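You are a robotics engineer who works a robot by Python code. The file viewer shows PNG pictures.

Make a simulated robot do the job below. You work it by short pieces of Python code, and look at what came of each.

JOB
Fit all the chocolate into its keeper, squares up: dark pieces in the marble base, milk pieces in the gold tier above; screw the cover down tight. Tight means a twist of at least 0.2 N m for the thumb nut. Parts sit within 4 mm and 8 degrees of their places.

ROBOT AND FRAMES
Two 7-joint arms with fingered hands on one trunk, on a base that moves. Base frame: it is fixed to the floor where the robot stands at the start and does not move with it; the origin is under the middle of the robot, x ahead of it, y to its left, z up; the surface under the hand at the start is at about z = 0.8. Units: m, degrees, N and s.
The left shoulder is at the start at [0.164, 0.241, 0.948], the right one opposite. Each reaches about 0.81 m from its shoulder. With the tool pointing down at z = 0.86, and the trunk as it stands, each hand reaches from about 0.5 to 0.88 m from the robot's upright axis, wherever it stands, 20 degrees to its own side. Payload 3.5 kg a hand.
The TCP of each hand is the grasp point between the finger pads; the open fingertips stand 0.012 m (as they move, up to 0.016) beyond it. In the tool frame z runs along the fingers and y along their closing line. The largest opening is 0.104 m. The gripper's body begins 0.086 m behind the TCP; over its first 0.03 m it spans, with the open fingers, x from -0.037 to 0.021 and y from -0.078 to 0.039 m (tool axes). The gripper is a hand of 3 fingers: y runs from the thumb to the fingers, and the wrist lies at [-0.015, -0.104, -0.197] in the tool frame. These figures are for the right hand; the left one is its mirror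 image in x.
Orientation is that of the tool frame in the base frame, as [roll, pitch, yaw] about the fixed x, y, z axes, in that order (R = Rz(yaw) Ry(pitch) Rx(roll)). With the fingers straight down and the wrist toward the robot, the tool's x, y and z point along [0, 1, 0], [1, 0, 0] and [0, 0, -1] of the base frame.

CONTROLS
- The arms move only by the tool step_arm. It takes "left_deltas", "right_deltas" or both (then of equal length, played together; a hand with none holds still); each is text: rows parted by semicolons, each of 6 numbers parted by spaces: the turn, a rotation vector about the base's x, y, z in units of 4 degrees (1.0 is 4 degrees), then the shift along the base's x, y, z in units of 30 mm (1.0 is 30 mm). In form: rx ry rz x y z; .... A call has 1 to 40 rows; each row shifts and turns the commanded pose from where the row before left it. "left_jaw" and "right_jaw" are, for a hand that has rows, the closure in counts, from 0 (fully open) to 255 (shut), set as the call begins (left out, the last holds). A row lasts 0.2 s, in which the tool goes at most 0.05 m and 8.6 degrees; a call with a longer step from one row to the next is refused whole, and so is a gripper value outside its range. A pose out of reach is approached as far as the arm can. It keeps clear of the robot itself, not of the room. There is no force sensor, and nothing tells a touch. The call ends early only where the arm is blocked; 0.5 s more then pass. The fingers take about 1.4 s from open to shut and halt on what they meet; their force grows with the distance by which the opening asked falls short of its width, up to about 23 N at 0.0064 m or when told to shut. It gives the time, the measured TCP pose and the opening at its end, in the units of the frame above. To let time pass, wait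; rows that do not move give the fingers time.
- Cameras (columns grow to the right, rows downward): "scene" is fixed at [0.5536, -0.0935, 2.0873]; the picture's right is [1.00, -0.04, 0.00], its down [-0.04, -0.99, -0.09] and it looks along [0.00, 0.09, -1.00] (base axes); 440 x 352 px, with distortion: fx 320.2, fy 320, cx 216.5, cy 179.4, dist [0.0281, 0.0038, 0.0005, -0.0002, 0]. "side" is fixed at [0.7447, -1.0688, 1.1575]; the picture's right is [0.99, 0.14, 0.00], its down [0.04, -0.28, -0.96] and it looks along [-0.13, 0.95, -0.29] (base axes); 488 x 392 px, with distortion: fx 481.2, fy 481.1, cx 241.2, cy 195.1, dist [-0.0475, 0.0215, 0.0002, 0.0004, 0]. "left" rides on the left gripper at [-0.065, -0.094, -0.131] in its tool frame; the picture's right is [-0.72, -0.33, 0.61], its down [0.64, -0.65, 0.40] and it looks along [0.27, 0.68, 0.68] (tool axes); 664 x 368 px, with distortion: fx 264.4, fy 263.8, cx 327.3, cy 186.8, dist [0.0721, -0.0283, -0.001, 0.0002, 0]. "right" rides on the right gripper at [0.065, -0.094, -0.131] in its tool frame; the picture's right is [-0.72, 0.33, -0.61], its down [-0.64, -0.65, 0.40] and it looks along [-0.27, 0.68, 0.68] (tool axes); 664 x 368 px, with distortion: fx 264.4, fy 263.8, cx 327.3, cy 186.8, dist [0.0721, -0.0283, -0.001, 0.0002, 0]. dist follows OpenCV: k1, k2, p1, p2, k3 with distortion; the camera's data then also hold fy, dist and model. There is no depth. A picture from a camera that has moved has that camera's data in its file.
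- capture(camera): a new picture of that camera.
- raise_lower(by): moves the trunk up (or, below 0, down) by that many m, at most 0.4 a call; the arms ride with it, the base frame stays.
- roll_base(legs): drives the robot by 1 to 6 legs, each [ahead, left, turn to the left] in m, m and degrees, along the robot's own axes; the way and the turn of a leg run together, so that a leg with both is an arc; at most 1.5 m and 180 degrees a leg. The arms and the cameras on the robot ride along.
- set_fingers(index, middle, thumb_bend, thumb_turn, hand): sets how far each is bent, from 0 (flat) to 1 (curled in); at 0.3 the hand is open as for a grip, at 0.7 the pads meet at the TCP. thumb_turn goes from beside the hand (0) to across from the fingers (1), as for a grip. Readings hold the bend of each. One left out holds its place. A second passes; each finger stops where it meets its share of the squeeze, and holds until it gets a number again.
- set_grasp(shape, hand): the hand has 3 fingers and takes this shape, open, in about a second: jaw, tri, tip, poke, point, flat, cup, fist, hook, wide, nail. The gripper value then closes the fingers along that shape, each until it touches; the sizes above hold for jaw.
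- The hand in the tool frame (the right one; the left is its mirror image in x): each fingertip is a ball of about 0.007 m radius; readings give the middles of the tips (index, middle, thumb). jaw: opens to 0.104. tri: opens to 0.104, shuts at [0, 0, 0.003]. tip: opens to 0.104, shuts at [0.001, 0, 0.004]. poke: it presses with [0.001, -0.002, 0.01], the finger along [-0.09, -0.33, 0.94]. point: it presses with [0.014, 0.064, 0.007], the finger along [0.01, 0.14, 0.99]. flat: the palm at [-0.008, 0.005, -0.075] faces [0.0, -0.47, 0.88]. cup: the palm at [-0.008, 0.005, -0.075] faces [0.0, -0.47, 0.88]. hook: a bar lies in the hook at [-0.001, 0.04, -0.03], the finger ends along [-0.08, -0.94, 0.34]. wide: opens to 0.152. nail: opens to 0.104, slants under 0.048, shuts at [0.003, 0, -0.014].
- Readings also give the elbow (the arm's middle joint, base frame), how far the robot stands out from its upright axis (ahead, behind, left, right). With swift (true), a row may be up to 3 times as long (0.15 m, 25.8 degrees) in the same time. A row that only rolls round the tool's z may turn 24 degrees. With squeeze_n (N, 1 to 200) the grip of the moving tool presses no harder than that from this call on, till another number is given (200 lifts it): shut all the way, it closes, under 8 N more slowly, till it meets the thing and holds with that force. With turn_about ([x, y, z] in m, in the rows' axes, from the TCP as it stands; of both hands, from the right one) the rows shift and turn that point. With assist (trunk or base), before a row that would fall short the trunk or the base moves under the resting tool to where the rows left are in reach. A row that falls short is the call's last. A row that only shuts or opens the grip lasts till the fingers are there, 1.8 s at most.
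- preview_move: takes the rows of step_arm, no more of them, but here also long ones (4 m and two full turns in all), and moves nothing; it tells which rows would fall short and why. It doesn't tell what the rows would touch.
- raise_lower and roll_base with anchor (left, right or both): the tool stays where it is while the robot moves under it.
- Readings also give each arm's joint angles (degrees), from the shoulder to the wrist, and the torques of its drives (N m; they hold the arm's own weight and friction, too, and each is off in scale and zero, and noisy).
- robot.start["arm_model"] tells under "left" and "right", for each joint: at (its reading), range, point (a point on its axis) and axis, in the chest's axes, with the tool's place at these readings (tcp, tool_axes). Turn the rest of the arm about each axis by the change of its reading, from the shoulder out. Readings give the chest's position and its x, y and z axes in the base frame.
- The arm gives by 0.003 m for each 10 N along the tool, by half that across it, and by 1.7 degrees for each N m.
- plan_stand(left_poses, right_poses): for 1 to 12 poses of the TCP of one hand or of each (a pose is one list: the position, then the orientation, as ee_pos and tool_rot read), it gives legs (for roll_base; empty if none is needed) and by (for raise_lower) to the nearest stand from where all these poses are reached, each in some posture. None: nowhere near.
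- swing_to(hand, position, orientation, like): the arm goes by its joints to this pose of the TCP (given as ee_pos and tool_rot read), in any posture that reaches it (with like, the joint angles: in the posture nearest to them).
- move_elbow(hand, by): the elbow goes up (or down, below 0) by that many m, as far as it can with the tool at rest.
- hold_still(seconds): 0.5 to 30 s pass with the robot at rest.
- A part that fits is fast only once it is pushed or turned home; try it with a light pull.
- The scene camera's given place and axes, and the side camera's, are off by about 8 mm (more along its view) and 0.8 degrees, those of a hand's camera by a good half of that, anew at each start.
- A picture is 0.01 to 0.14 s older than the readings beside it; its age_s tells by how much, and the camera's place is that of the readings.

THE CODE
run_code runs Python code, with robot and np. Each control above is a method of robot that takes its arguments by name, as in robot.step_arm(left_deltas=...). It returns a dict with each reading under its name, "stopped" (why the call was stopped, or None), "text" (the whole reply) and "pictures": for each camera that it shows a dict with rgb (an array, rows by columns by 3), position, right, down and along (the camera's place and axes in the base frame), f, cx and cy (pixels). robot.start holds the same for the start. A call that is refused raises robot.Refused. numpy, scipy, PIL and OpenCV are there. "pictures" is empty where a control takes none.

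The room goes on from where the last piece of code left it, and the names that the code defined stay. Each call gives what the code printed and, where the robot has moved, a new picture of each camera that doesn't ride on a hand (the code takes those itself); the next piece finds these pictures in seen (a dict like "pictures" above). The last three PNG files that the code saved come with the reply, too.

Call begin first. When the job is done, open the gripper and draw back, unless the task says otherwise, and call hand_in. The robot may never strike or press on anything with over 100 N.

Request:
begin()

```text
The code runs in /workdir/runs/start0.
clock: 0.0
left_ee_pos: [0.3606, 0.4195, 1.0838]
left_tool_rot: [180.0, 0.0, 90.1]
left_width: 0.1038
left_shape: jaw
left_bend: [0.3, 0.3, 0.3, 0.97]
left_fingertips: [[-0.0064, 0.0575, 0.0034], [0.0111, 0.0594, 0.004], [-0.0001, -0.0591, 0.0022]]
left_joint angles: [45.8, 103.8, 46.5, 105.6, 113.1, -114.9, 28.1]
left_joint torques: [2.08, 8.2, 3.09, -1.8, -0.29, 0.57, 0.09]
left_elbow: [0.1478, 0.5272, 1.0407]
right_ee_pos: [0.435, 0.0086, 1.1339]
right_tool_rot: [180.0, -0.1, 90.0]
right_width: 0.1037
right_shape: jaw
right_bend: [0.3, 0.3, 0.3, 0.97]
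right_fingertips: [[0.0061, 0.0582, 0.0032], [-0.0115, 0.0596, 0.0041], [0.0003, -0.0589, 0.0021]]
right_joint angles: [164.8, 6.4, -67.7, 81.0, -79.0, 115.2, -100.3]
right_joint torques: [7.89, 2.93, 2.75, -2.71, -0.5, -0.18, 0.04]
right_elbow: [0.3448, -0.2466, 1.1879]
trunk travel left (down, up): [-0.05, 0.704]
robot x, y, heading: [0.0011, -0.0038, 0.1]
stands out: [0.511, 0.24, 0.596, 0.317]
chest position: [0.1459, -0.0001, 0.9568]
chest axes: [[0.9141, 0.0, -0.4054], [0.0, 1.0, 0.0], [0.4054, 0.0, 0.9141]]
at 0 s; pictures: scene, side
```

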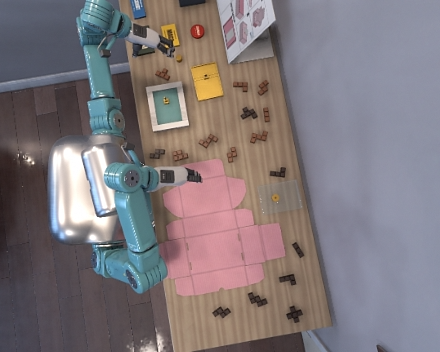

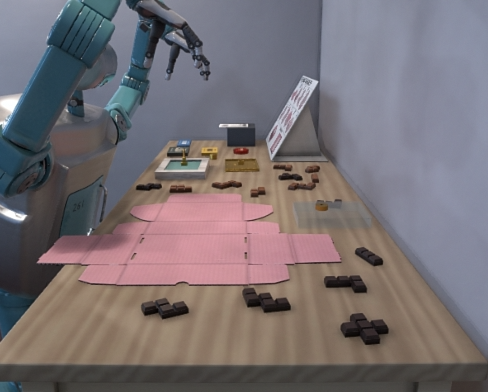

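```python
import cv2, numpy as np, os, json
from PIL import Image
print(robot.start.keys())
for k,v in robot.start.items():
    if k not in('pictures',): print(k, str(v)[:1500])
P=robot.start['pictures']
for c in P:
    print(c,{k:(v if k!='rgb' else v.shape) for k,v in P[c].items()})
def save(name,rgb,s=1):
    im=Image.fromarray(np.ascontiguousarray(rgb).astype(np.uint8))
    if s!=1: im=im.resize((int(im.width*s),int(im.height*s)),Image.BICUBIC)
    im.save(name)
save('scene.png',P['scene']['rgb'][:,110:350],4)
save('side.png',P['side']['rgb'],3)
print(os.getcwd(),os.listdir('.'))
```

```text
dict_keys(['stopped', 'text', 'clock', 'left_ee_pos', 'left_tool_rot', 'left_width', 'left_shape', 'left_bend', 'left_fingertips', 'left_joint angles', 'left_joint torques', 'left_elbow', 'right_ee_pos', 'right_tool_rot', 'right_width', 'right_shape', 'right_bend', 'right_fingertips', 'right_joint angles', 'right_joint torques', 'right_elbow', 'trunk travel left (down, up)', 'robot x, y, heading', 'stands out', 'chest position', 'chest axes', 'pictures', 'arm_model'])
stopped None
text clock: 0.0
left_ee_pos: [0.3606, 0.4195, 1.0838]
left_tool_rot: [180.0, 0.0, 90.1]
left_width: 0.1038
left_shape: jaw
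left_bend: [0.3, 0.3, 0.3, 0.97]
left_fingertips: [[-0.0064, 0.0575, 0.0034], [0.0111, 0.0594, 0.004], [-0.0001, -0.0591, 0.0022]]
left_joint angles: [45.8, 103.8, 46.5, 105.6, 113.1, -114.9, 28.1]
left_joint torques: [2.08, 8.2, 3.09, -1.8, -0.29, 0.57, 0.09]
left_elbow: [0.1478, 0.5272, 1.0407]
right_ee_pos: [0.435, 0.0086, 1.1339]
right_tool_rot: [180.0, -0.1, 90.0]
right_width: 0.1037
right_shape: jaw
right_bend: [0.3, 0.3, 0.3, 0.97]
right_fingertips: [[0.0061, 0.0582, 0.0032], [-0.0115, 0.0596, 0.0041], [0.0003, -0.0589, 0.0021]]
right_joint angles: [164.8, 6.4, -67.7, 81.0, -79.0, 115.2, -100.3]
right_joint torques: [7.89, 2.93, 2.75, -2.71, -0.5, -0.18, 0.04]
right_elbow: [0.3448, -0.2466, 1.1879]
trunk travel left (down, up): [-0.05, 0.704]
robot x, y, heading: [0.0011, -0.0038, 0.1]
stands out: [0.511, 0.24, 0.596, 0.317]
chest position: [0.1459, -0.0001, 0.9568]
chest axes: [[0.9141, 0.0, -0.4054], [0.0, 1.0, 0.0], [0.4054, 0.0, 0.9141]]
clock 0.0
left_ee_pos [0.3606, 0.4195, 1.0838]
left_tool_rot [180.0, 0.0, 90.1]
left_width 0.1038
left_shape jaw
left_bend [0.3, 0.3, 0.3, 0.97]
left_fingertips [[-0.0064, 0.0575, 0.0034], [0.0111, 0.0594, 0.004], [-0.0001, -0.0591, 0.0022]]
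left_joint angles [45.8, 103.8, 46.5, 105.6, 113.1, -114.9, 28.1]
left_joint torques [2.08, 8.2, 3.09, -1.8, -0.29, 0.57, 0.09]
left_elbow [0.1478, 0.5272, 1.0407]
right_ee_pos [0.435, 0.0086, 1.1339]
right_tool_rot [180.0, -0.1, 90.0]
right_width 0.1037
right_shape jaw
right_bend [0.3, 0.3, 0.3, 0.97]
right_fingertips [[0.0061, 0.0582, 0.0032], [-0.0115, 0.0596, 0.0041], [0.0003, -0.0589, 0.0021]]
right_joint angles [164.8, 6.4, -67.7, 81.0, -79.0, 115.2, -100.3]
right_joint torques [7.89, 2.93, 2.75, -2.71, -0.5, -0.18, 0.04]
right_elbow [0.3448, -0.2466, 1.1879]
trunk travel left (down, up) [-0.05, 0.704]
robot x, y, heading [0.0011, -0.0038, 0.1]
stands out [0.511, 0.24, 0.596, 0.317]
chest position [0.1459, -0.0001, 0.9568]
chest axes [[0.9141, 0.0, -0.4054], [0.0, 1.0, 0.0], [0.4054, 0.0, 0.9141]]
arm_model {'left': {'at': [45.83, 103.79, 46.55, 105.57, 113.13, -114.93, 28.11], 'range': [[-66.0, 170.0], [-23.0, 147.0], [-147.0, 147.0], [2.0, 144.0], [-164.0, 164.0], [-115.0, 115.0], [-172.0, 172.0]], 'point': [[0.02, 0.1735, 0.0], [0.02, 0.2405, 0.0], [0.0045, 0.3284, 0.015], [-0.0323, 0.5285, 0.0784], [-0.0354, 0.5159, 0.1711], [-0.0315, 0.4351, 0.3422], [0.0165, 0.4351, 0.3155]], 'axis': [[0.0, -1.0, 0.0], [0.6968, 0.0, 0.7172], [0.1709, -0.9712, -0.1661], [0.9849, 0.1639, 0.0552], [-0.0205, 0.4273, -0.9039], [-0.229, -0.882, -0.4118], [-0.8739, 0.0, 0.486]], 'slides': [False, False, False, False, False, False, False], 'tcp': [0.1439, 0.42, 0.2042], 'tool_axes': [[0.0, 1.0, 0.0], [0.9141, 0.0, 0.4055], [0.4055, 0.0, -0.9141]]}, 'right': {'at': [164.75, 6.43, -67.74, 80.97, -78.98, 115.16, -100.31], 'range': [[-66.0, 170.0], [-23.0, 147.0], [-147.0, 147.0], [2.0, 144.0], [-164.0, 164.0], [-115.0, 115.0], [-172.0, 172.0]], 'point': [[0.02, -0.1735, 0.0], [0.02, -0.2405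, 0.0], [0.0437, -0.2507, 0.0867], [0.0891, -0.2479, 0.2949], [0.072, -0.1759, 0.3522], [0.0165, -0.0072, 0.418], [0.0645, -0.0073, 0.3912]], 'axis': [[0.0, -1.0, 0.0], [0.9648, 0.0, -0.263], [0.2614, -0.112, 0.9587], [-0.904, -0.3765, 0.2025], [-0.293, 0.8907, 0.3477], [-0.4783, 0.1783, -0.8599], [0.8739, -0.0001, -0.4861]], 'slides': [False, False, False, False, False, False, False], 'tcp': [0.1919, 0.0078, 0.28], 'tool_axes': [[-0.0003, 1.0, -0.0007], [0.9142, 0.0005, 0.4054], [0.4054, -0.0005, -0.9142]]}}
scene {'position': array([ 0.5536, -0.0935,  2.0873]), 'right': array([ 0.9991, -0.0419,  0.    ]), 'down': array([-0.0418, -0.9949, -0.092 ]), 'along': array([ 0.0039,  0.0919, -0.9958]), 'f': 320.2, 'cx': 216.5, 'cy': 179.4, 'fy': 320.0, 'dist': array([ 0.0281,  0.0038,  0.0005, -0.0002,  0.    ]), 'model': 'radial', 'age_s': 0.033, 'rgb': (352, 440, 3)}
right {'position': array([0.3411, 0.0736, 1.2656]), 'right': array([ 0.3271, -0.7183,  0.614 ]), 'down': array([-0.6518, -0.6419, -0.4038]), 'along': array([ 0.6843, -0.2681, -0.6781]), 'f': 264.4, 'cx': 327.3, 'cy': 186.8, 'fy': 263.8, 'dist': array([ 0.0721, -0.0283, -0.001 ,  0.0002,  0.    ]), 'model': 'radial', 'age_s': 0.038, 'rgb': (368, 664, 3)}
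left {'position': array([0.2657, 0.3545, 1.2162]), 'right': array([-0.3268, -0.7192, -0.6131]), 'down': array([-0.6535,  0.6407, -0.4032]), 'along': array([ 0.6828,  0.2689, -0.6794]), 'f': 264.4, 'cx': 327.3, 'cy': 186.8, 'fy': 263.8, 'dist': array([ 0.0721, -0.0283, -0.001 ,  0.0002,  0.    ]), 'model': 'radial', 'age_s': 0.034, 'rgb': (368, 664, 3)}
side {'position': array([ 0.7447, -1.0688,  1.1575]), 'right': array([0.9908, 0.1354, 0.    ]), 'down': array([ 0.0387, -0.2829, -0.9584]), 'along': array([-0.1298,  0.9495, -0.2855]), 'f': 481.2, 'cx': 241.2, 'cy': 195.1, 'fy': 481.1, 'dist': array([-0.0475,  0.0215,  0.0002,  0.0004,  0.    ]), 'model': 'radial', 'age_s': 0.028, 'rgb': (392, 488, 3)}
/workdir/runs/start0 ['now.json', '.link', '.new', '.mark', 'scene.png', '.shown', 'printed.txt', 'pics', 'side.png']
at 0 s; pictures: scene.png, side.png
```

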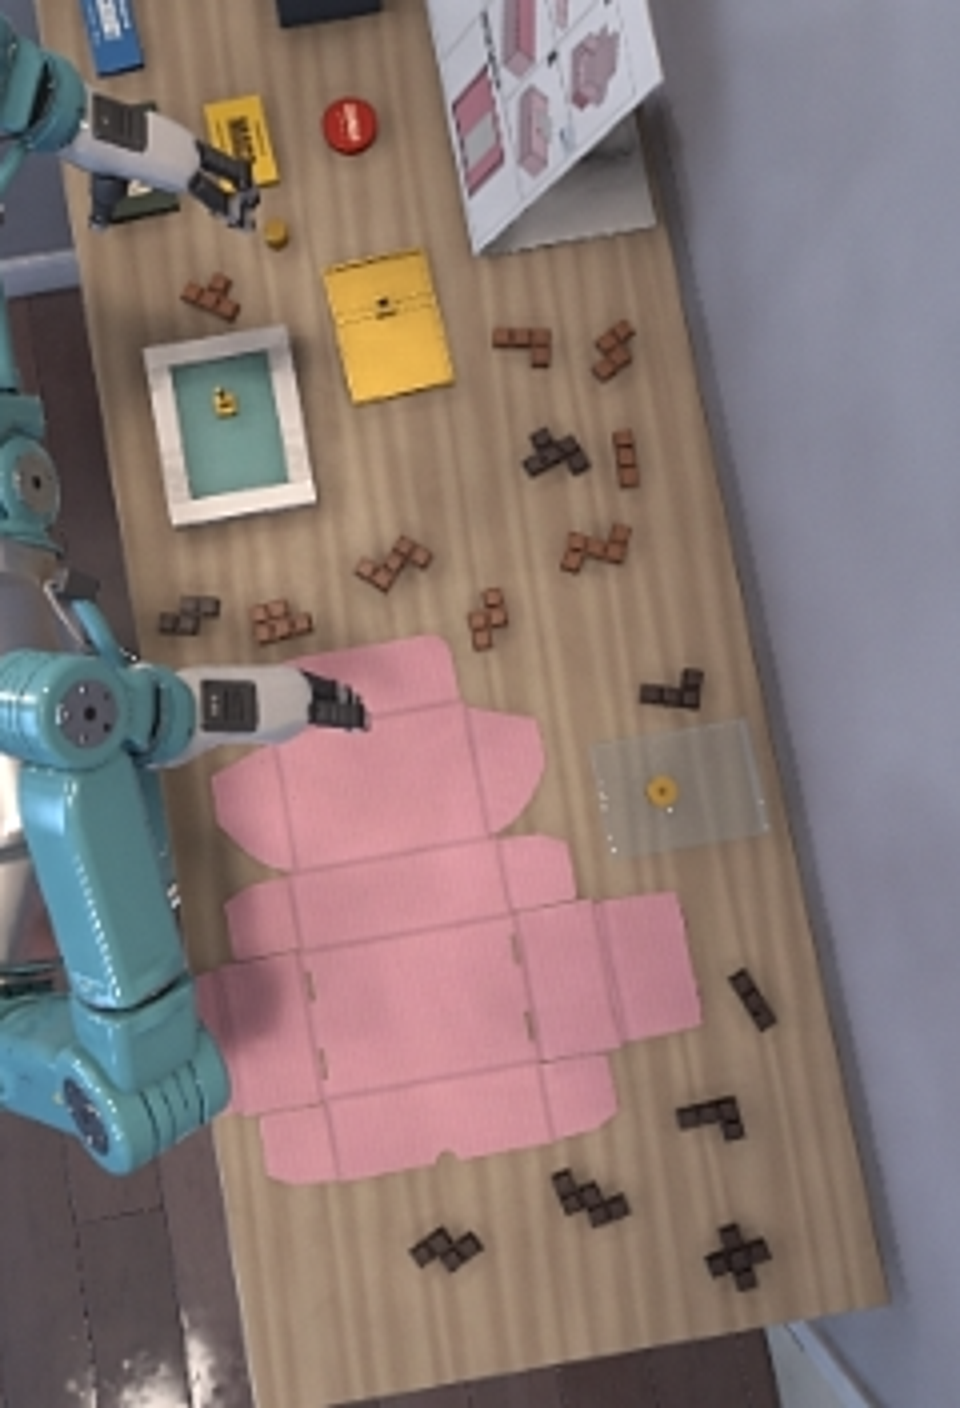

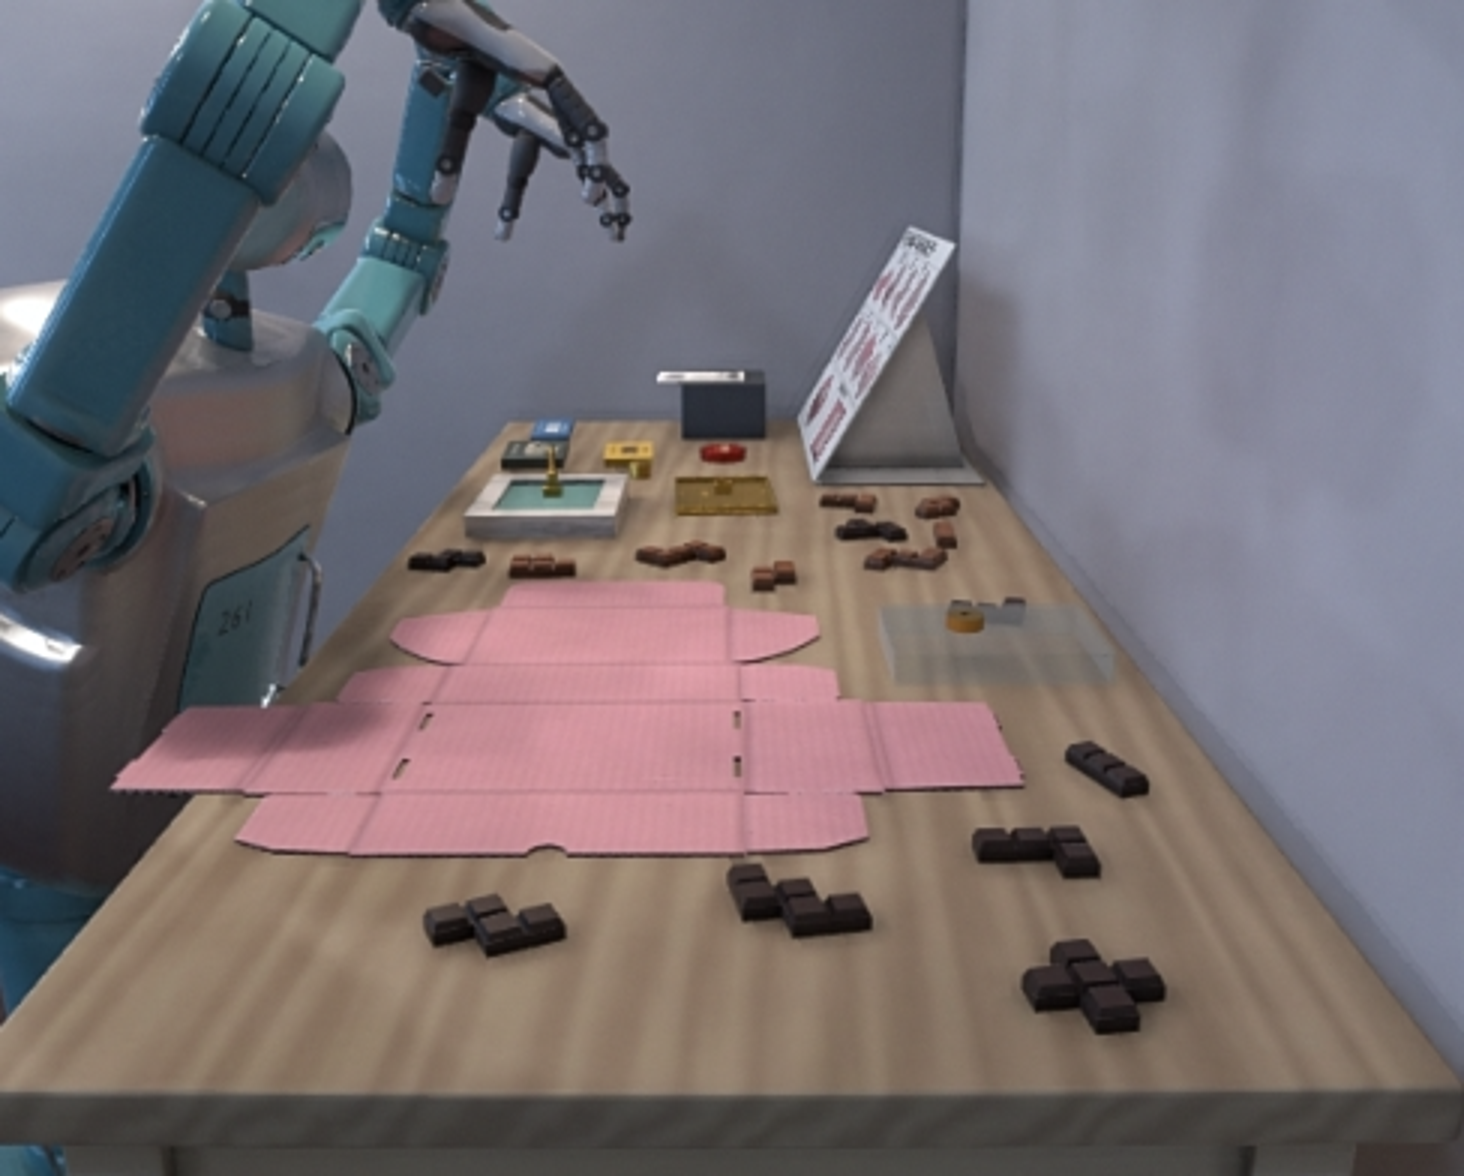

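```python
import time
save('l.png',P['left']['rgb'],2)
save('r.png',P['right']['rgb'],2)
```

```text
at 0 s; pictures: l.png, r.png
```

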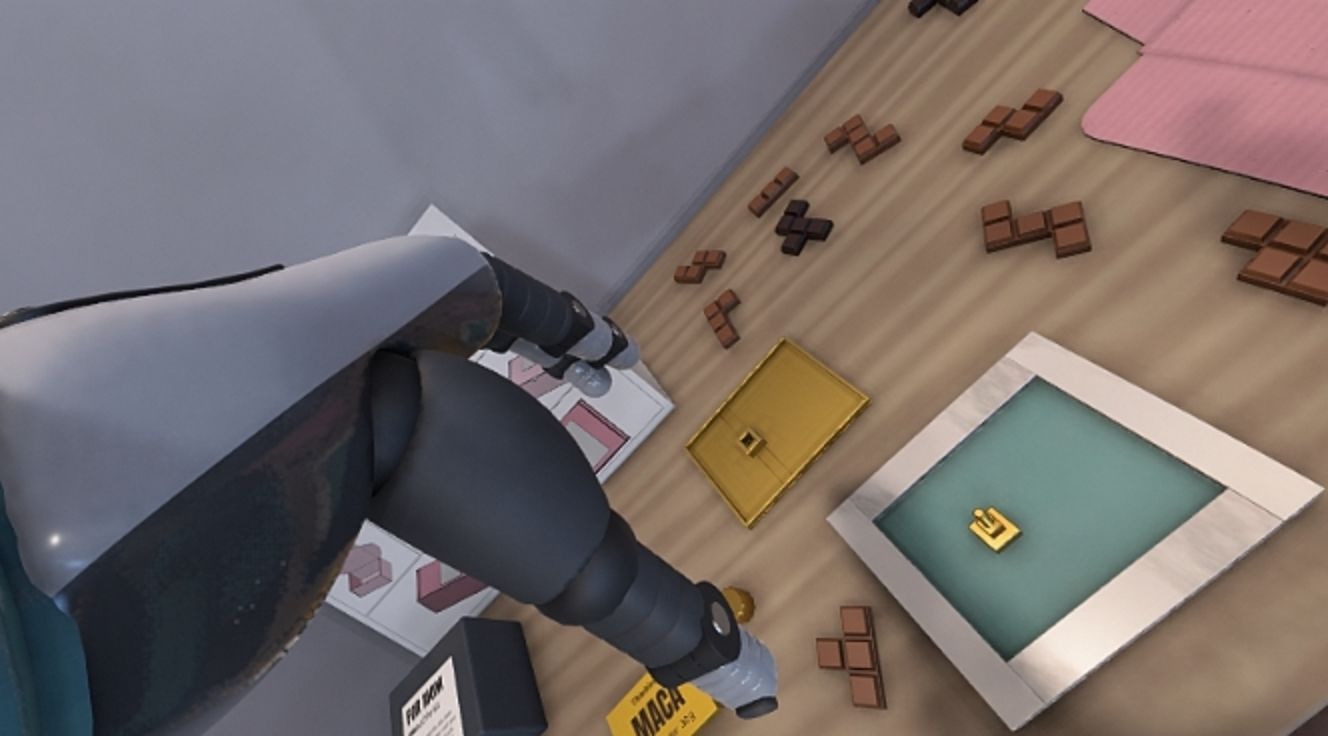

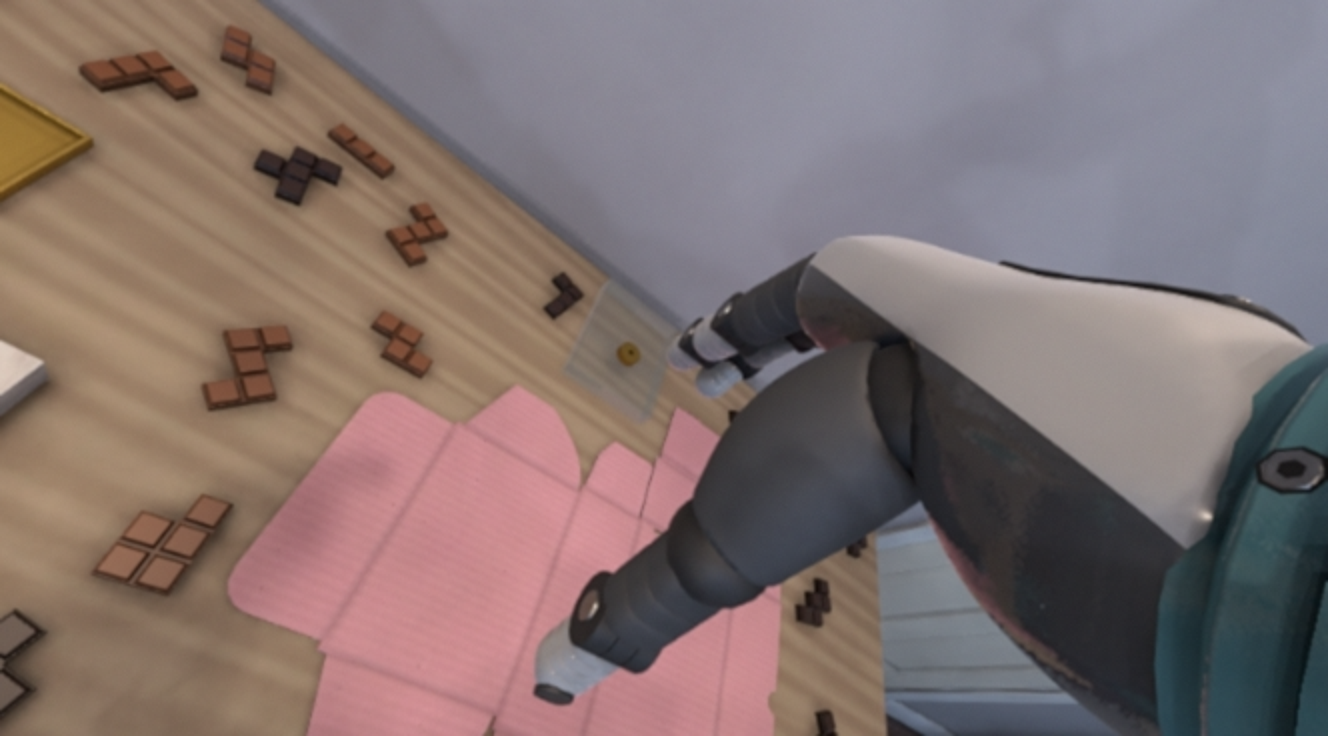

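```python
from scipy.spatial.transform import Rotation as Rot
from PIL import ImageDraw
def camR(p): 
    R=np.array([p['right'],p['down'],p['along']],float).T
    u,s,vt=np.linalg.svd(R); return u@vt
def Kof(p): return np.array([[p['f'],0,p['cx']],[0,p.get('fy',p['f']),p['cy']],[0,0,1.]])
def proj(p,X):
    X=np.asarray(X,float); sh=X.shape[:-1]
    Xc=(X.reshape(-1,3)-p['position'])@camR(p)
    z=Xc[:,2]; x=Xc[:,0]/z; y=Xc[:,1]/z
    k1,k2,p1,p2,k3=p['dist']; r2=x*x+y*y
    d=1+k1*r2+k2*r2*r2+k3*r2**3
    xd=x*d+2*p1*x*y+p2*(r2+2*x*x); yd=y*d+p1*(r2+2*y*y)+2*p2*x*y
    uv=np.stack([xd*p['f']+p['cx'],yd*p['fy']+p['cy']],1)
    uv[(z<=0.005)|(r2>3.0)]=-1e4
    return uv.reshape(sh+(2,))
def rays(p,uv):
    uv=np.asarray(uv,float).reshape(-1,1,2)
    n=cv2.undistortPointsIter(uv,Kof(p),np.array(p['dist'],float),None,None,(cv2.TERM_CRITERIA_COUNT|cv2.TERM_CRITERIA_EPS,50,1e-9)).reshape(-1,2)
    d=np.c_[n,np.ones(len(n))]@camR(p).T
    return d/np.linalg.norm(d,axis=1,keepdims=True)
def unproj(p,uv,z):
    d=rays(p,uv); t=(z-p['position'][2])/d[:,2]
    return p['position']+d*t[:,None]
def ortho(p,x0,x1,y0,y1,z,res=0.001,interp=cv2.INTER_CUBIC):
    xs=x0+res*np.arange(int(round((x1-x0)/res))); ys=y1-res*np.arange(int(round((y1-y0)/res)))
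    X,Y=np.meshgrid(xs,ys)
    uv=proj(p,np.stack([X,Y,np.full_like(X,z)],-1)).astype(np.float32)
    return cv2.remap(np.ascontiguousarray(p['rgb']),uv[...,0],uv[...,1],interp)
def grid(img,x0,x1,y0,y1,res,step=0.05,col=(0,255,255)):
    im=Image.fromarray(img.copy()); d=ImageDraw.Draw(im)
    for x in np.arange(np.ceil(x0/step-1e-6)*step,x1,step):
        u=(x-x0)/res; d.text((u+2,2),'%.2f'%x,fill=col)
        for y in np.arange(np.ceil(y0/step-1e-6)*step,y1,step):
            v=(y1-y)/res; d.line([u-3,v,u+3,v],fill=col); d.line([u,v-3,u,v+3],fill=col)
    for y in np.arange(np.ceil(y0/step-1e-6)*step,y1,step):
        d.text((2,(y1-y)/res),'%.2f'%y,fill=col)
    return np.array(im)
def ov(name,p,x0,x1,y0,y1,z,res=0.001,step=0.05,gam=1):
    o=ortho(p,x0,x1,y0,y1,z,res)
    if gam!=1: o=(255*(o/255.)**gam).astype(np.uint8)
    o=grid(o,x0,x1,y0,y1,res,step)
    if name: save(name,o)
    return o
ov('a.png',P['scene'],0.15,1.05,-0.7,0.75,0.8,0.001)
ov('b.png',P['left'],0.2,0.9,-0.05,0.55,0.8,0.0006)
ov('c.png',P['right'],0.2,0.9,-0.25,0.45,0.8,0.0007)
```

```text
at 0 s; pictures: a.png, b.png, c.png
```

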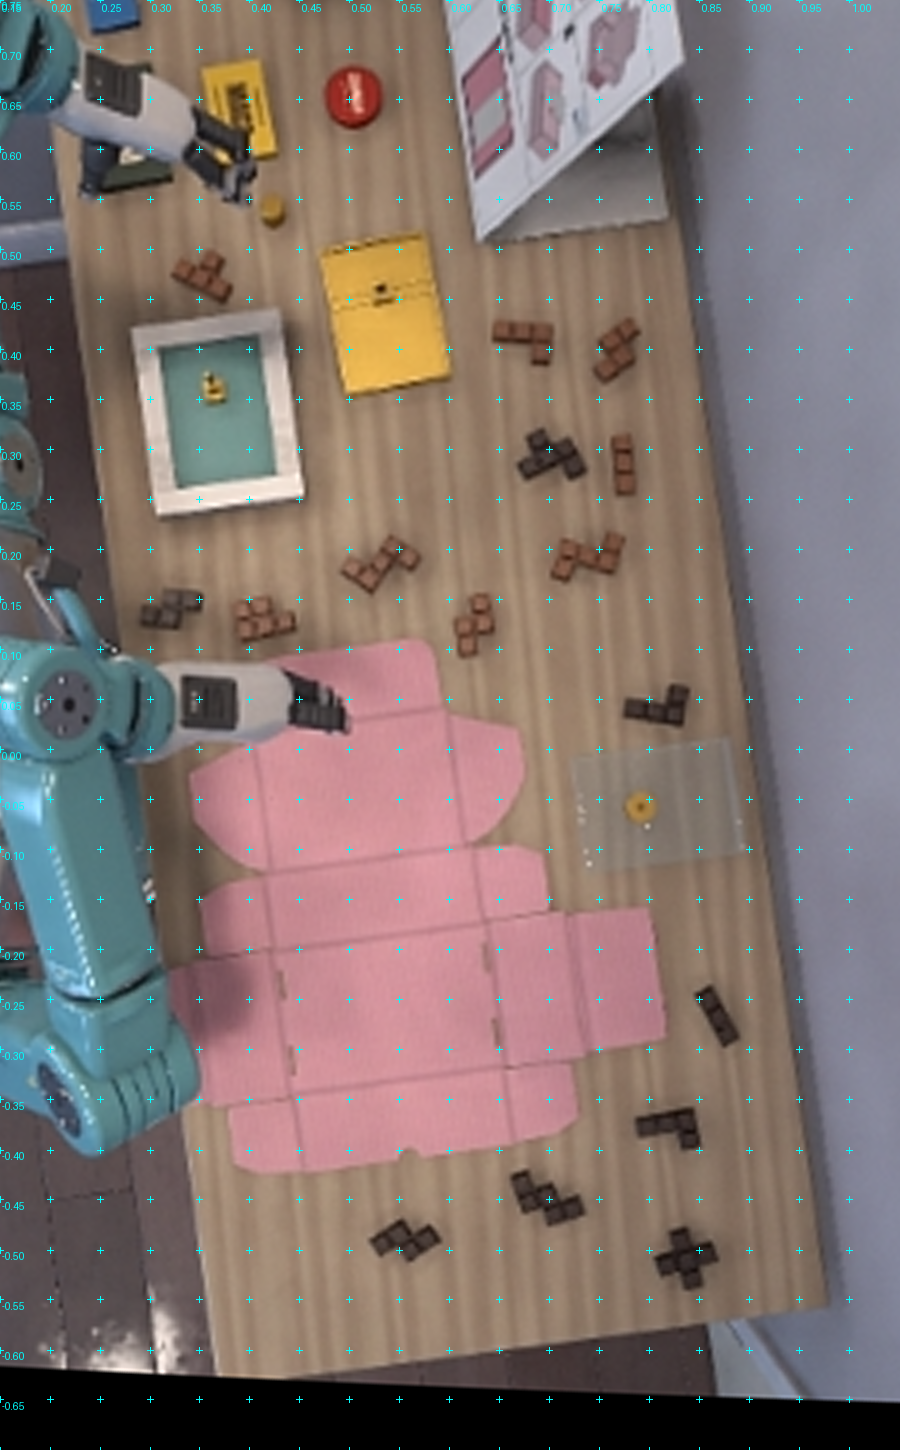

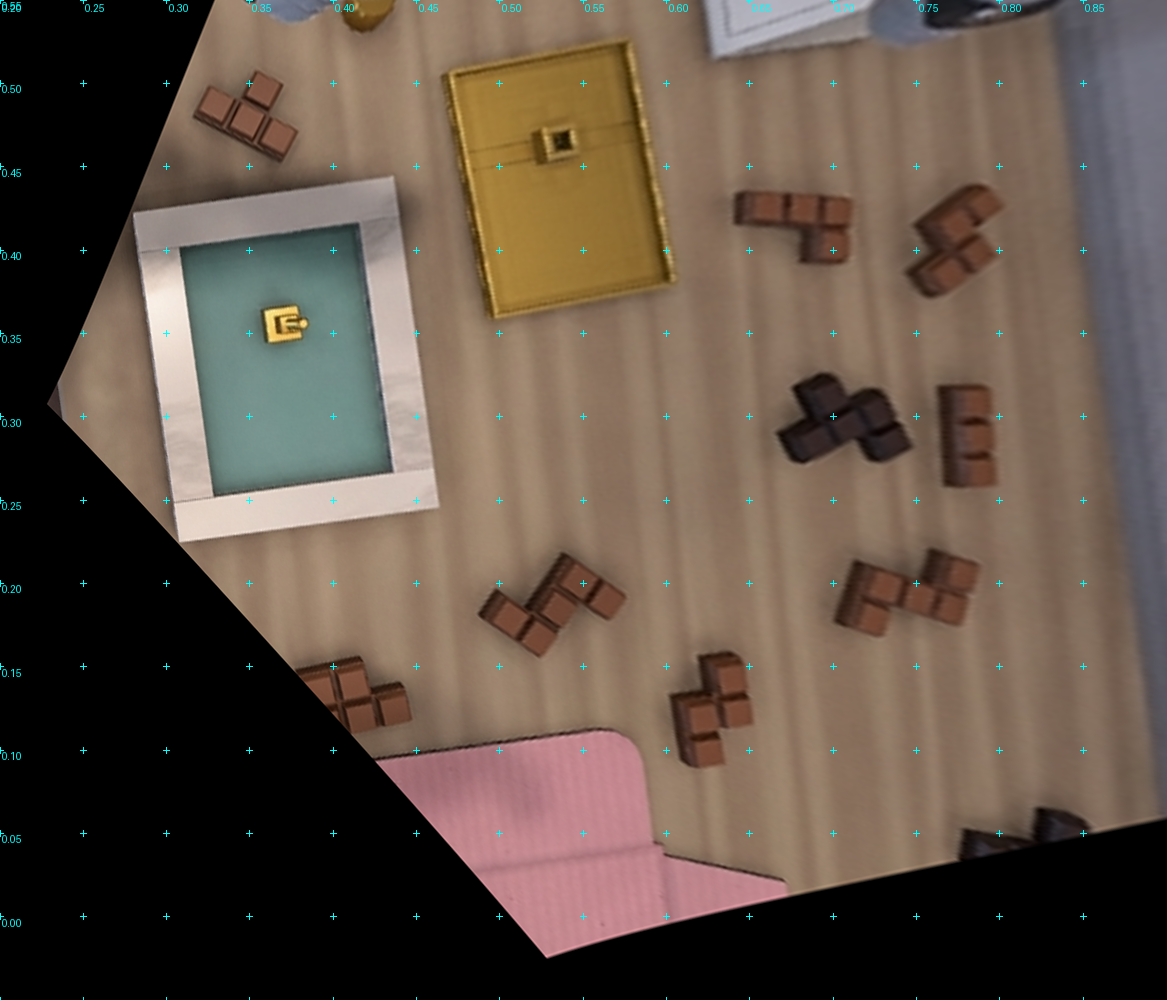

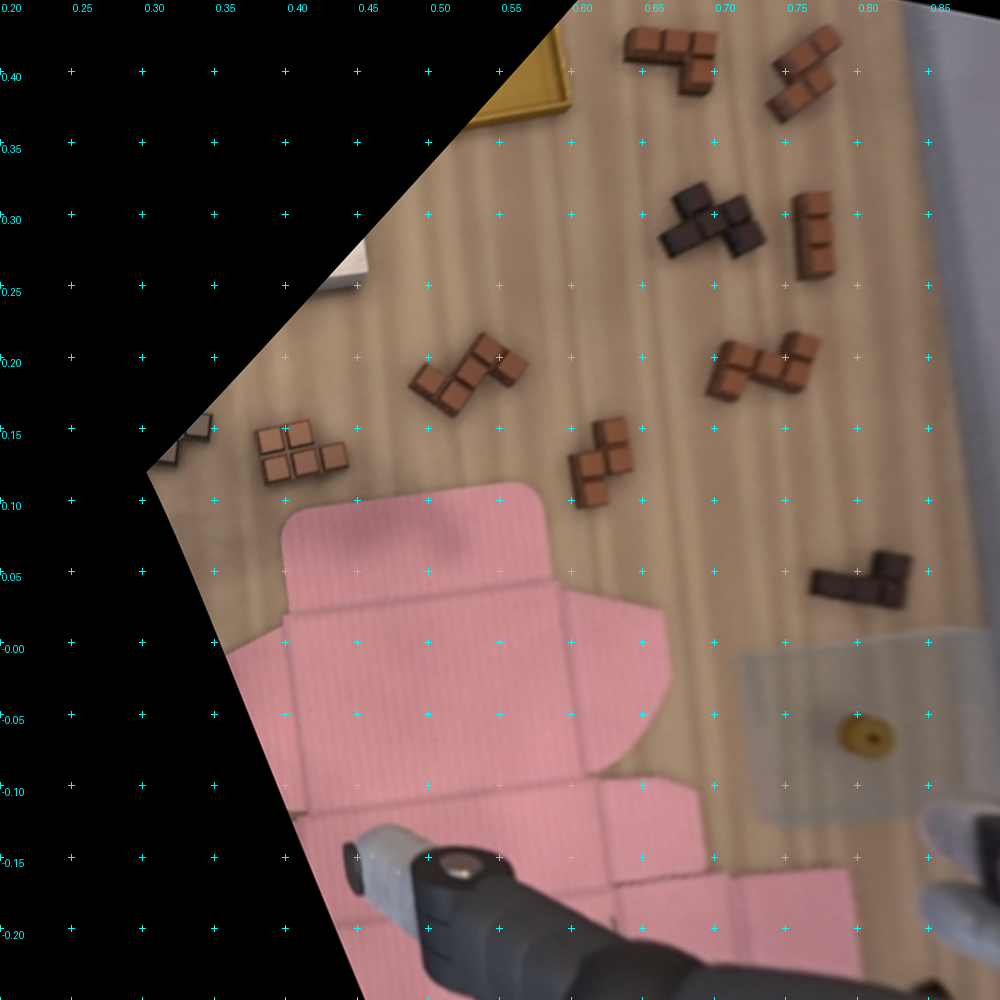

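```python
SH={'dS':[(0,0),(1,0),(1,1),(2,1)],'dF':[(0,0),(1,0),(1,1),(2,0),(2,-1)],'dL':[(0,0),(1,0),(2,0),(2,1)],'dI':[(0,0),(1,0),(2,0)],
'dJ':[(0,0),(1,0),(2,0),(2,-1)],'dW':[(0,0),(0,-1),(1,-1),(1,-2),(2,-2)],'dZ':[(0,0),(1,0),(1,-1),(2,-1)],'dX':[(0,0),(1,0),(-1,0),(0,1),(0,-1)],
'mT':[(-1,0),(0,0),(1,0),(0,1)],'mJ':[(0,0),(1,0),(2,0),(2,-1)],'mS':[(0,0),(1,0),(1,1),(2,1)],'mI':[(0,0),(1,0),(2,0)],
'mS5':[(0,0),(1,0),(1,1),(1,2),(2,2)],'mZ5':[(0,-1),(0,0),(1,0),(2,0),(2,1)],'mZ':[(0,0),(0,1),(1,1),(1,2)],'mP':[(0,0),(1,0),(2,0),(0,1),(1,1)]}
def rotc(c,k):
    for _ in range(k%4): c=[(-y,x) for x,y in c]
    return c
def solve(names,W=5,H=7,post=(2,4)):
    pl={}
    for n in names:
        seen_=set(); L=[]
        for k in range(4):
            c=rotc(SH[n],k)
            for dx in range(-4,W+4):
                for dy in range(-4,H+4):
                    s=frozenset((x+dx,y+dy) for x,y in c)
                    if s in seen_ or post in s or any(not(0<=x<W and 0<=y<H) for x,y in s): continue
                    seen_.add(s); L.append((s,k,(dx,dy)))
        pl[n]=L
    cells=[(x,y) for y in range(H) for x in range(W) if (x,y)!=post]
    out=[]
    def rec(used,rem,cur):
        if not rem: out.append(dict(cur)); return
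        c=next(c for c in cells if c not in used)
        for n in rem:
            for s,k,d in pl[n]:
                if c in s and not(s&used):
                    cur[n]=(s,k,d); rec(used|s,[m for m in rem if m!=n],cur); del cur[n]
    rec(frozenset(),names,{})
    return out
def show(sol):
    g={c:n[1:] for n,(s,k,d) in sol.items() for c in s}
    for y in range(6,-1,-1): print(' '.join('%-2s'%g.get((x,y),'#') for x in range(5)))
    print()
DN=[n for n in SH if n[0]=='d']; MN=[n for n in SH if n[0]=='m']
SD=solve(DN); SM=solve(MN); print(len(SD),len(SM))
for s in SD[:8]+SM[:8]: show(s)
r=robot.raise_lower(by=0.25); print(r['text'])
```

```text
1 1
Z  Z  J  J  J 
W  Z  Z  S  J 
W  W  #  S  S 
I  W  W  X  S 
I  F  X  X  X 
I  F  F  X  L 
F  F  L  L  L 

J  J  T  T  T 
J  S5 S5 T  Z 
J  S5 #  Z  Z 
S5 S5 Z5 Z  P 
Z5 Z5 Z5 P  P 
Z5 S  S  P  P 
S  S  I  I  I 

clock: 3.6
left_ee_pos: [0.3603, 0.4193, 1.3346]
left_tool_rot: [179.9, 0.1, 90.1]
left_width: 0.1038
left_shape: jaw
left_bend: [0.3, 0.3, 0.3, 0.97]
left_fingertips: [[-0.0064, 0.0575, 0.0034], [0.0111, 0.0594, 0.004], [-0.0001, -0.0591, 0.0022]]
left_joint angles: [23.7, 117.8, 27.2, 97.3, 116.2, -90.4, 18.9]
left_joint torques: [3.05, 8.15, 5.67, -2.58, -0.18, 0.63, 0.06]
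left_elbow: [0.0486, 0.4979, 1.3539]
right_ee_pos: [0.4352, 0.0078, 1.3842]
right_tool_rot: [-179.8, 0.1, 90.0]
right_width: 0.1037
right_shape: jaw
right_bend: [0.3, 0.3, 0.3, 0.97]
right_fingertips: [[0.0061, 0.0582, 0.0032], [-0.0115, 0.0596, 0.0041], [0.0003, -0.0589, 0.0021]]
right_joint angles: [143.0, 3.5, -73.9, 66.0, -88.6, 108.8, -116.2]
right_joint torques: [10.48, 2.45, 3.14, -2.15, -0.45, -0.28, 0.04]
right_elbow: [0.2718, -0.2293, 1.423]
trunk travel left (down, up): [-0.3, 0.454]
robot x, y, heading: [0.0012, -0.0038, 0.1]
stands out: [0.511, 0.24, 0.573, 0.303]
chest position: [0.0459, -0.0001, 1.2056]
chest axes: [[0.9918, 0.0, -0.1282], [0.0, 1.0, 0.0], [0.1282, 0.0, 0.9918]]
at 4 s; pictures: scene, side
```

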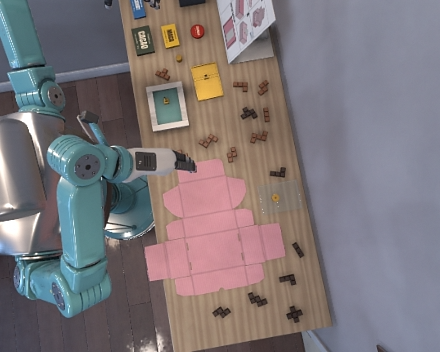

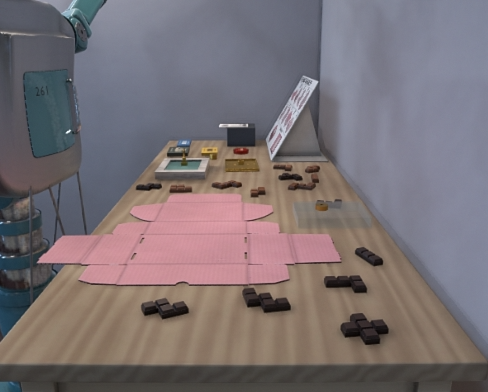

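```python
AM=robot.start['arm_model']
ST={'r':r}
def Rrpy(a): return Rot.from_euler('xyz',a,degrees=True).as_matrix()
def Rz(d): return Rot.from_euler('z',d,degrees=True).as_matrix()
def Rdown(psi): return Rrpy([180,0,90+psi])
def rodr(a,t):
    K=np.array([[0,-a[2],a[1]],[a[2],0,-a[0]],[-a[1],a[0],0]]); return np.eye(3)+np.sin(t)*K+(1-np.cos(t))*K@K
def fk(h,q,chest=None,jac=False):
    m=AM[h]; R=np.eye(3); t=np.zeros(3); ax=[];pts=[]
    for i in range(7):
        a=np.array(m['axis'][i]); a=a/np.linalg.norm(a); p=np.array(m['point'][i])
        ax.append(R@a); pts.append(R@p+t)
        Ri=rodr(a,np.radians(q[i]-m['at'][i])); t=R@(p-Ri@p)+t; R=R@Ri
    pos=R@np.array(m['tcp'])+t; Rt=R@np.array(m['tool_axes']).T
    if chest is None: chest=(np.array(ST['r']['chest position']),np.array(ST['r']['chest axes']).T)
    cp,cR=chest
    pos=cR@pos+cp; Rt=cR@Rt; ax=np.array(ax)@cR.T; pts=np.array(pts)@cR.T+cp
    if jac:
        J=np.r_[np.cross(ax,pos-pts).T,ax.T]; return pos,Rt,J,pts
    return pos,Rt
def ik(h,pos,R,q0,chest=None,marg=3,it=80):
    lo,hi=np.array(AM[h]['range']).T; q=np.clip(np.array(q0,float),lo+marg,hi-marg)
    for _ in range(it):
        p,Rt,J,pts=fk(h,q,chest,True)
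        e=np.r_[pos-p,0.2*Rot.from_matrix(R@Rt.T).as_rotvec()]
        if np.linalg.norm(e)<2e-4: return q,True
        J=J.copy(); J[3:]*=0.2
        w=np.ones(7)
        for k in range(2):
            Jw=J*w; dq=np.degrees(w*(Jw.T@np.linalg.solve(Jw@Jw.T+1e-4*np.eye(6),e)))
            w[((q<=lo+marg)&(dq<0))|((q>=hi-marg)&(dq>0))]=0
        dq*=min(1,20/max(np.abs(dq).max(),1e-9))
        q=np.clip(q+dq,lo+marg,hi-marg)
    return q,False
for h in('left','right'):
    p,R=fk(h,r[h+'_joint angles']); print(p,r[h+'_ee_pos'])
def yawrange(h,pos,chest=None,q0=None):
    if q0 is None: q0=[20,40,0,80,60,-30,0] if h=='left' else [20,40,0,80,-60,30,0]
    q,ok=ik(h,np.array(pos),Rdown(0),q0,chest,it=200)
    if not ok: return None
    out=[]
    for s in(-1,1):
        qq=q.copy(); last=0
        for psi in range(10,271,10):
            q2,ok=ik(h,np.array(pos),Rdown(s*psi),qq,chest)
            if not ok: break
            qq=q2; last=s*psi
        out.append(last)
    return out,q.round()
t=time.time()
for pos in[(0.37,0.33,0.82),(0.37,0.33,0.9),(0.5,0.2,0.81),(0.4,0.13,0.81),(0.7,0.3,0.81),(0.6,0.3,0.81)]:
    print(pos,yawrange('left',pos))
print(time.time()-t)
```

```text
[0.36000759 0.42010722 1.33464594] [0.3603, 0.4193, 1.3346]
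[0.43485135 0.00725818 1.38422281] [0.4352, 0.0078, 1.3842]
(0.37, 0.33, 0.82) ([-230, 110], array([-16.,  43.,   3., 131.,  25., -67.,  27.]))
(0.37, 0.33, 0.9) ([-230, 0], array([-12.,  51.,  10., 141.,  36., -79.,  33.]))
(0.5, 0.2, 0.81) ([-190, 100], array([ 20.,  20., -22., 109.,   8., -79.,  27.]))
(0.4, 0.13, 0.81) ([-250, 70], array([  5.,  11., -29., 126., -10., -86.,  30.]))
(0.7, 0.3, 0.81) ([-10, 40], array([ 62.,  16., -26.,  36.,  28., -49.,   2.]))
(0.6, 0.3, 0.81) ([-70, 100], array([ 37.,  27., -21.,  81.,  24., -65.,  15.]))
1.0613317489624023
at 4 s; pictures: none, as the robot has not moved
```

```python
def upd(r):
    if 'left_ee_pos' in r: ST['r']=r
    if r.get('stopped'): print('STOPPED:',r['stopped'])
    return r
def pose(h,r=None):
    r=r or ST['r']; return np.array(r[h+'_ee_pos']),Rrpy(r[h+'_tool_rot'])
PSI={'left':0.,'right':0.}
def psi_of(R,near=0):
    a=np.degrees(np.arctan2(-R[0,0]+R[1,1],R[1,0]+R[0,1])); return near+(a-near+180)%360-180
def rows_to(p0,R0,p1,R1,dpsi,v,w):
    Rres=Rot.from_matrix(R1@(Rz(dpsi)@R0).T).as_rotvec()
    n=int(max(1,np.ceil(np.linalg.norm(p1-p0)/v),np.ceil((abs(dpsi)+np.degrees(np.linalg.norm(Rres)))/w)))
    rows=[];Rp=R0
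    for i in range(1,n+1):
        s=i/n; Ri=Rot.from_rotvec(Rres*s).as_matrix()@Rz(dpsi*s)@R0
        rv=np.degrees(Rot.from_matrix(Ri@Rp.T).as_rotvec()); Rp=Ri
        rows.append(np.r_[rv/4,(p1-p0)/n/0.03])
    return rows
def fmt(rows): return '; '.join(' '.join('%.5f'%x for x in r) for r in rows)
def play(h,rows,**kw):
    for i in range(0,len(rows),40):
        r=upd(robot.step_arm(**{h+'_deltas':fmt(rows[i:i+40])},**kw))
        PSI[h]=psi_of(pose(h)[1],PSI[h]+sum(x[2] for x in rows[i:i+40])*4)
        if r.get('stopped'): break
    return r
def goto(h,pos=None,psi=None,R=None,v=0.03,w=6,pre=False,**kw):
    p0,R0=pose(h); c=psi_of(R0,PSI[h])
    if pos is None: pos=p0
    if psi is None: psi=c if R is None else psi_of(R,c)
    if R is None: R=Rdown(psi)
    rows=rows_to(p0,R0,np.array(pos,float),R,psi-c,v,w)
    if pre: return robot.preview_move(**{h+'_deltas':fmt(rows[:40])})['text']
    r=play(h,rows,**kw)
    p,Rn=pose(h); e=np.linalg.norm(p-pos); ea=np.degrees(Rot.from_matrix(Rn@R.T).magnitude())
    if e>0.003 or ea>1.5: print('goto err',h,(p-pos).round(4),round(ea,1))
    return r
VIEWS=[]
def cap(h='left',tag=''):
    r=robot.capture(camera=h); p=dict(r['pictures'][h]); 
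    if 'left_ee_pos' in r: ST['r']=r
    if h in('left','right'):
        p['tp'],p['tR']=pose(h); p['h']=h; p['tag']=tag; p['rd']={k:v for k,v in ST['r'].items() if k not in('pictures','text')}; VIEWS.append(p)
    return p
print(goto('right',(0.45,-0.3,1.2),0,pre=True))
print(goto('left',(0.40,0.36,0.96),0,pre=True))
r=goto('right',(0.45,-0.3,1.2),0); 
r=goto('left',(0.42,0.36,0.96),-20); print(r['text'], r['pictures'].keys())
p=cap(); save('l.png',p['rgb'],2)
print(robot.capture(camera='left')['text'])
```

```text
every row is in reach
right fingertips at the last pose, as now bent (base frame): [[0.507, -0.293, 1.196], [0.508, -0.31, 1.195], [0.39, -0.299, 1.197]]
every row is in reach
left fingertips at the last pose, as now bent (base frame): [[0.459, 0.354, 0.957], [0.46, 0.371, 0.956], [0.342, 0.36, 0.958]]
goto err left [-0.0026  0.0014 -0.0022] 0.4
clock: 9.5
left_ee_pos: [0.4174, 0.3614, 0.9578]
left_tool_rot: [-179.6, 0.0, 69.8]
left_width: 0.1038
left_shape: jaw
left_bend: [0.3, 0.3, 0.3, 0.97]
left_fingertips: [[-0.0064, 0.0575, 0.0034], [0.0111, 0.0594, 0.004], [-0.0001, -0.0591, 0.0022]]
left_joint angles: [5.3, 54.7, 14.6, 126.1, 62.8, -81.9, 3.8]
left_joint torques: [5.58, 7.48, 6.31, 2.25, -0.04, 0.65, 0.11]
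left_elbow: [0.0895, 0.4915, 1.0354]
right_ee_pos: [0.4475, -0.2997, 1.2019]
right_tool_rot: [179.9, 0.1, 90.1]
right_width: 0.1037
right_shape: jaw
right_bend: [0.3, 0.3, 0.3, 0.97]
right_fingertips: [[0.0061, 0.0582, 0.0032], [-0.0115, 0.0596, 0.0041], [0.0003, -0.0589, 0.0021]]
right_joint angles: [126.8, 67.9, -83.2, 118.3, -92.7, 91.1, -130.0]
right_joint torques: [8.33, -3.9, 4.46, -1.63, -0.39, -0.43, 0.04]
right_elbow: [0.184, -0.507, 1.2775]
left joints allow a turn about the tool's z of: [190.0, -60.0]
trunk travel left (down, up): [-0.3, 0.454]
robot x, y, heading: [0.0011, -0.0038, 0.1]
stands out: [0.524, 0.24, 0.566, 0.576]
chest position: [0.0466, 0.0003, 1.2061]
chest axes: [[0.9918, 0.0, -0.1278], [0.0, 1.0, 0.0], [0.1278, 0.0, 0.9918]] dict_keys([])
taken
at 10 s; pictures: scene, side, l.png
```

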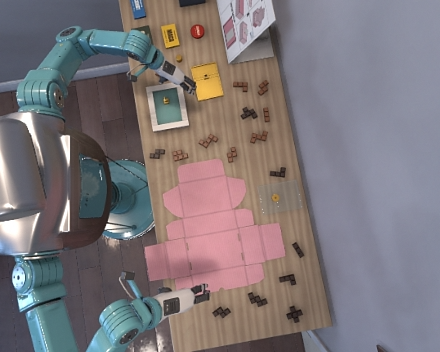

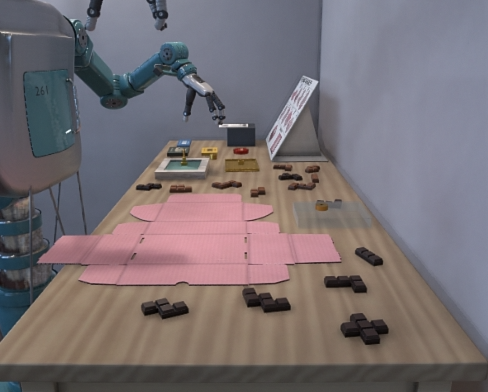

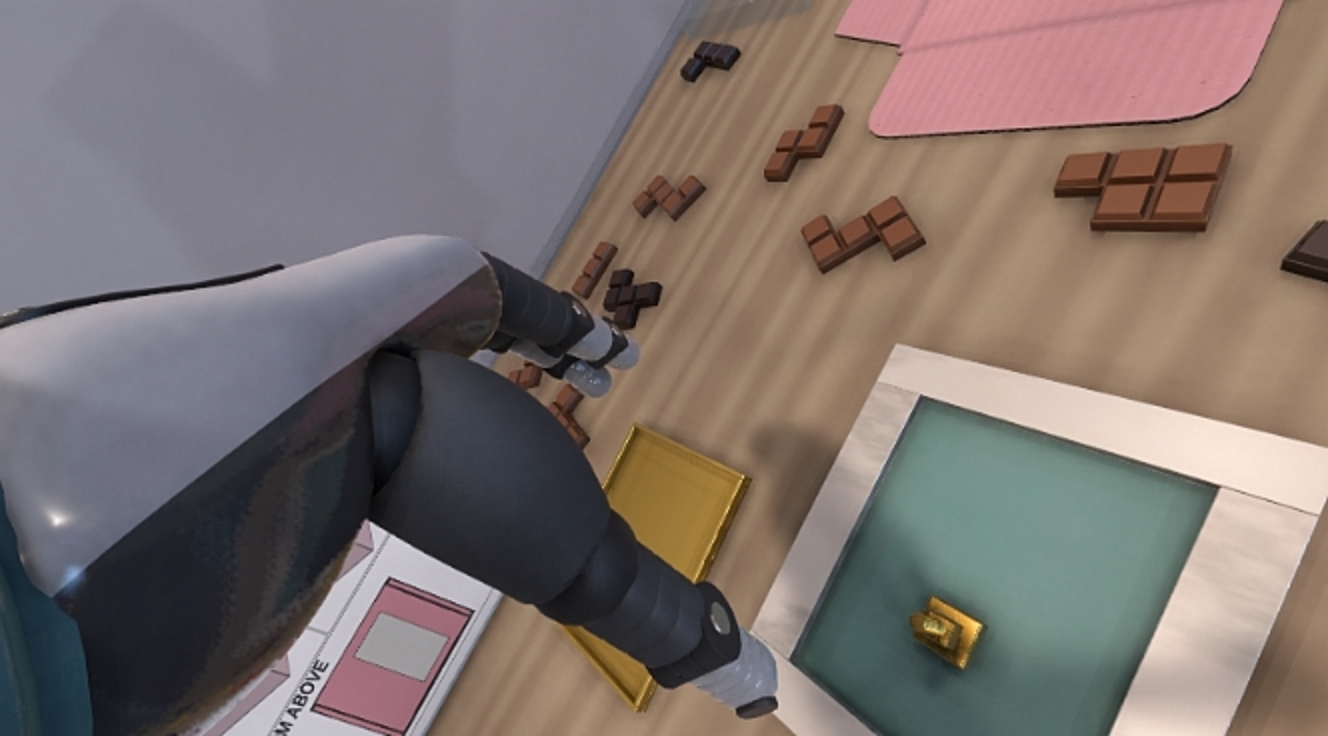

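```python
def pp(h='left'):
    r=ST['r']; print(r['clock'],r[h+'_ee_pos'],r[h+'_tool_rot'],r[h+'_joint angles'],r[h+'_width'])
upd(robot.hold_still(seconds=1)); pp()
upd(robot.hold_still(seconds=1)); pp()
for i in range(3):
    goto('left',(0.42,0.36,0.96),-20); pp()
def sheet(name,ps,cols=2,s=1):
    ims=[p['rgb'] if isinstance(p,dict) else p for p in ps]
    while len(ims)%cols: ims.append(np.zeros_like(ims[0]))
    save(name,np.vstack([np.hstack(ims[i:i+cols]) for i in range(0,len(ims),cols)]),s)
ps=[]
for pos,psi in[((0.42,0.36,0.92),0),((0.40,0.33,0.91),-45),((0.38,0.33,0.91),-90),((0.36,0.33,0.91),-135)]:
    goto('left',pos,psi); pp(); goto('left',pos,psi); pp(); ps.append(cap())
sheet('l.png',ps)
```

```text
10.5 [0.4187, 0.3611, 0.959] [-179.7, 0.0, 69.8] [5.2, 54.7, 14.7, 126.2, 62.8, -82.0, 3.9] 0.1038
11.5 [0.4187, 0.3611, 0.959] [-179.7, 0.0, 69.8] [5.2, 54.7, 14.7, 126.2, 62.8, -82.0, 3.9] 0.1038
12.0 [0.4202, 0.3597, 0.9598] [179.7, 0.0, 69.9] [5.6, 54.6, 14.4, 126.2, 62.5, -81.7, 4.0] 0.1038
12.6 [0.4201, 0.3597, 0.9598] [-179.9, -0.1, 70.0] [6.1, 54.9, 14.0, 126.0, 62.7, -82.0, 4.2] 0.1038
12.9 [0.4199, 0.3597, 0.9598] [-179.9, -0.1, 70.0] [6.1, 54.9, 14.0, 126.0, 62.8, -82.1, 4.2] 0.1038
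14.1 [0.4195, 0.3605, 0.922] [-180.0, 0.2, 90.1] [2.4, 48.4, 9.4, 130.3, 41.5, -83.4, 24.0] 0.1038
14.6 [0.4215, 0.36, 0.9179] [-179.9, 0.1, 90.0] [2.6, 48.2, 8.9, 130.1, 41.2, -83.2, 23.9] 0.1038
16.7 [0.4004, 0.3283, 0.9119] [179.6, -0.2, 44.9] [1.4, 55.6, 8.5, 121.4, 74.4, -73.4, -22.7] 0.1038
17.2 [0.3994, 0.3309, 0.9085] [-179.9, 0.2, 45.0] [1.6, 55.7, 8.2, 120.7, 74.7, -73.6, -23.0] 0.1038
19.2 [0.3795, 0.3292, 0.9106] [179.9, -0.5, 0.0] [19.0, 57.7, -6.1, 106.4, 95.9, -91.3, -67.3] 0.1038
19.6 [0.3801, 0.3303, 0.909] [-180.0, 0.0, 0.0] [19.4, 57.6, -6.5, 106.0, 95.8, -91.7, -67.2] 0.1038
21.6 [0.359, 0.3311, 0.9104] [-179.7, 0.3, -44.8] [46.6, 61.3, -40.9, 99.5, 104.8, -105.0, -100.9] 0.1038
22.1 [0.3618, 0.3296, 0.9106] [179.9, -0.1, -44.8] [46.7, 60.9, -40.8, 98.9, 104.9, -105.1, -101.2] 0.1038
at 22 s; pictures: scene, side, l.png
```

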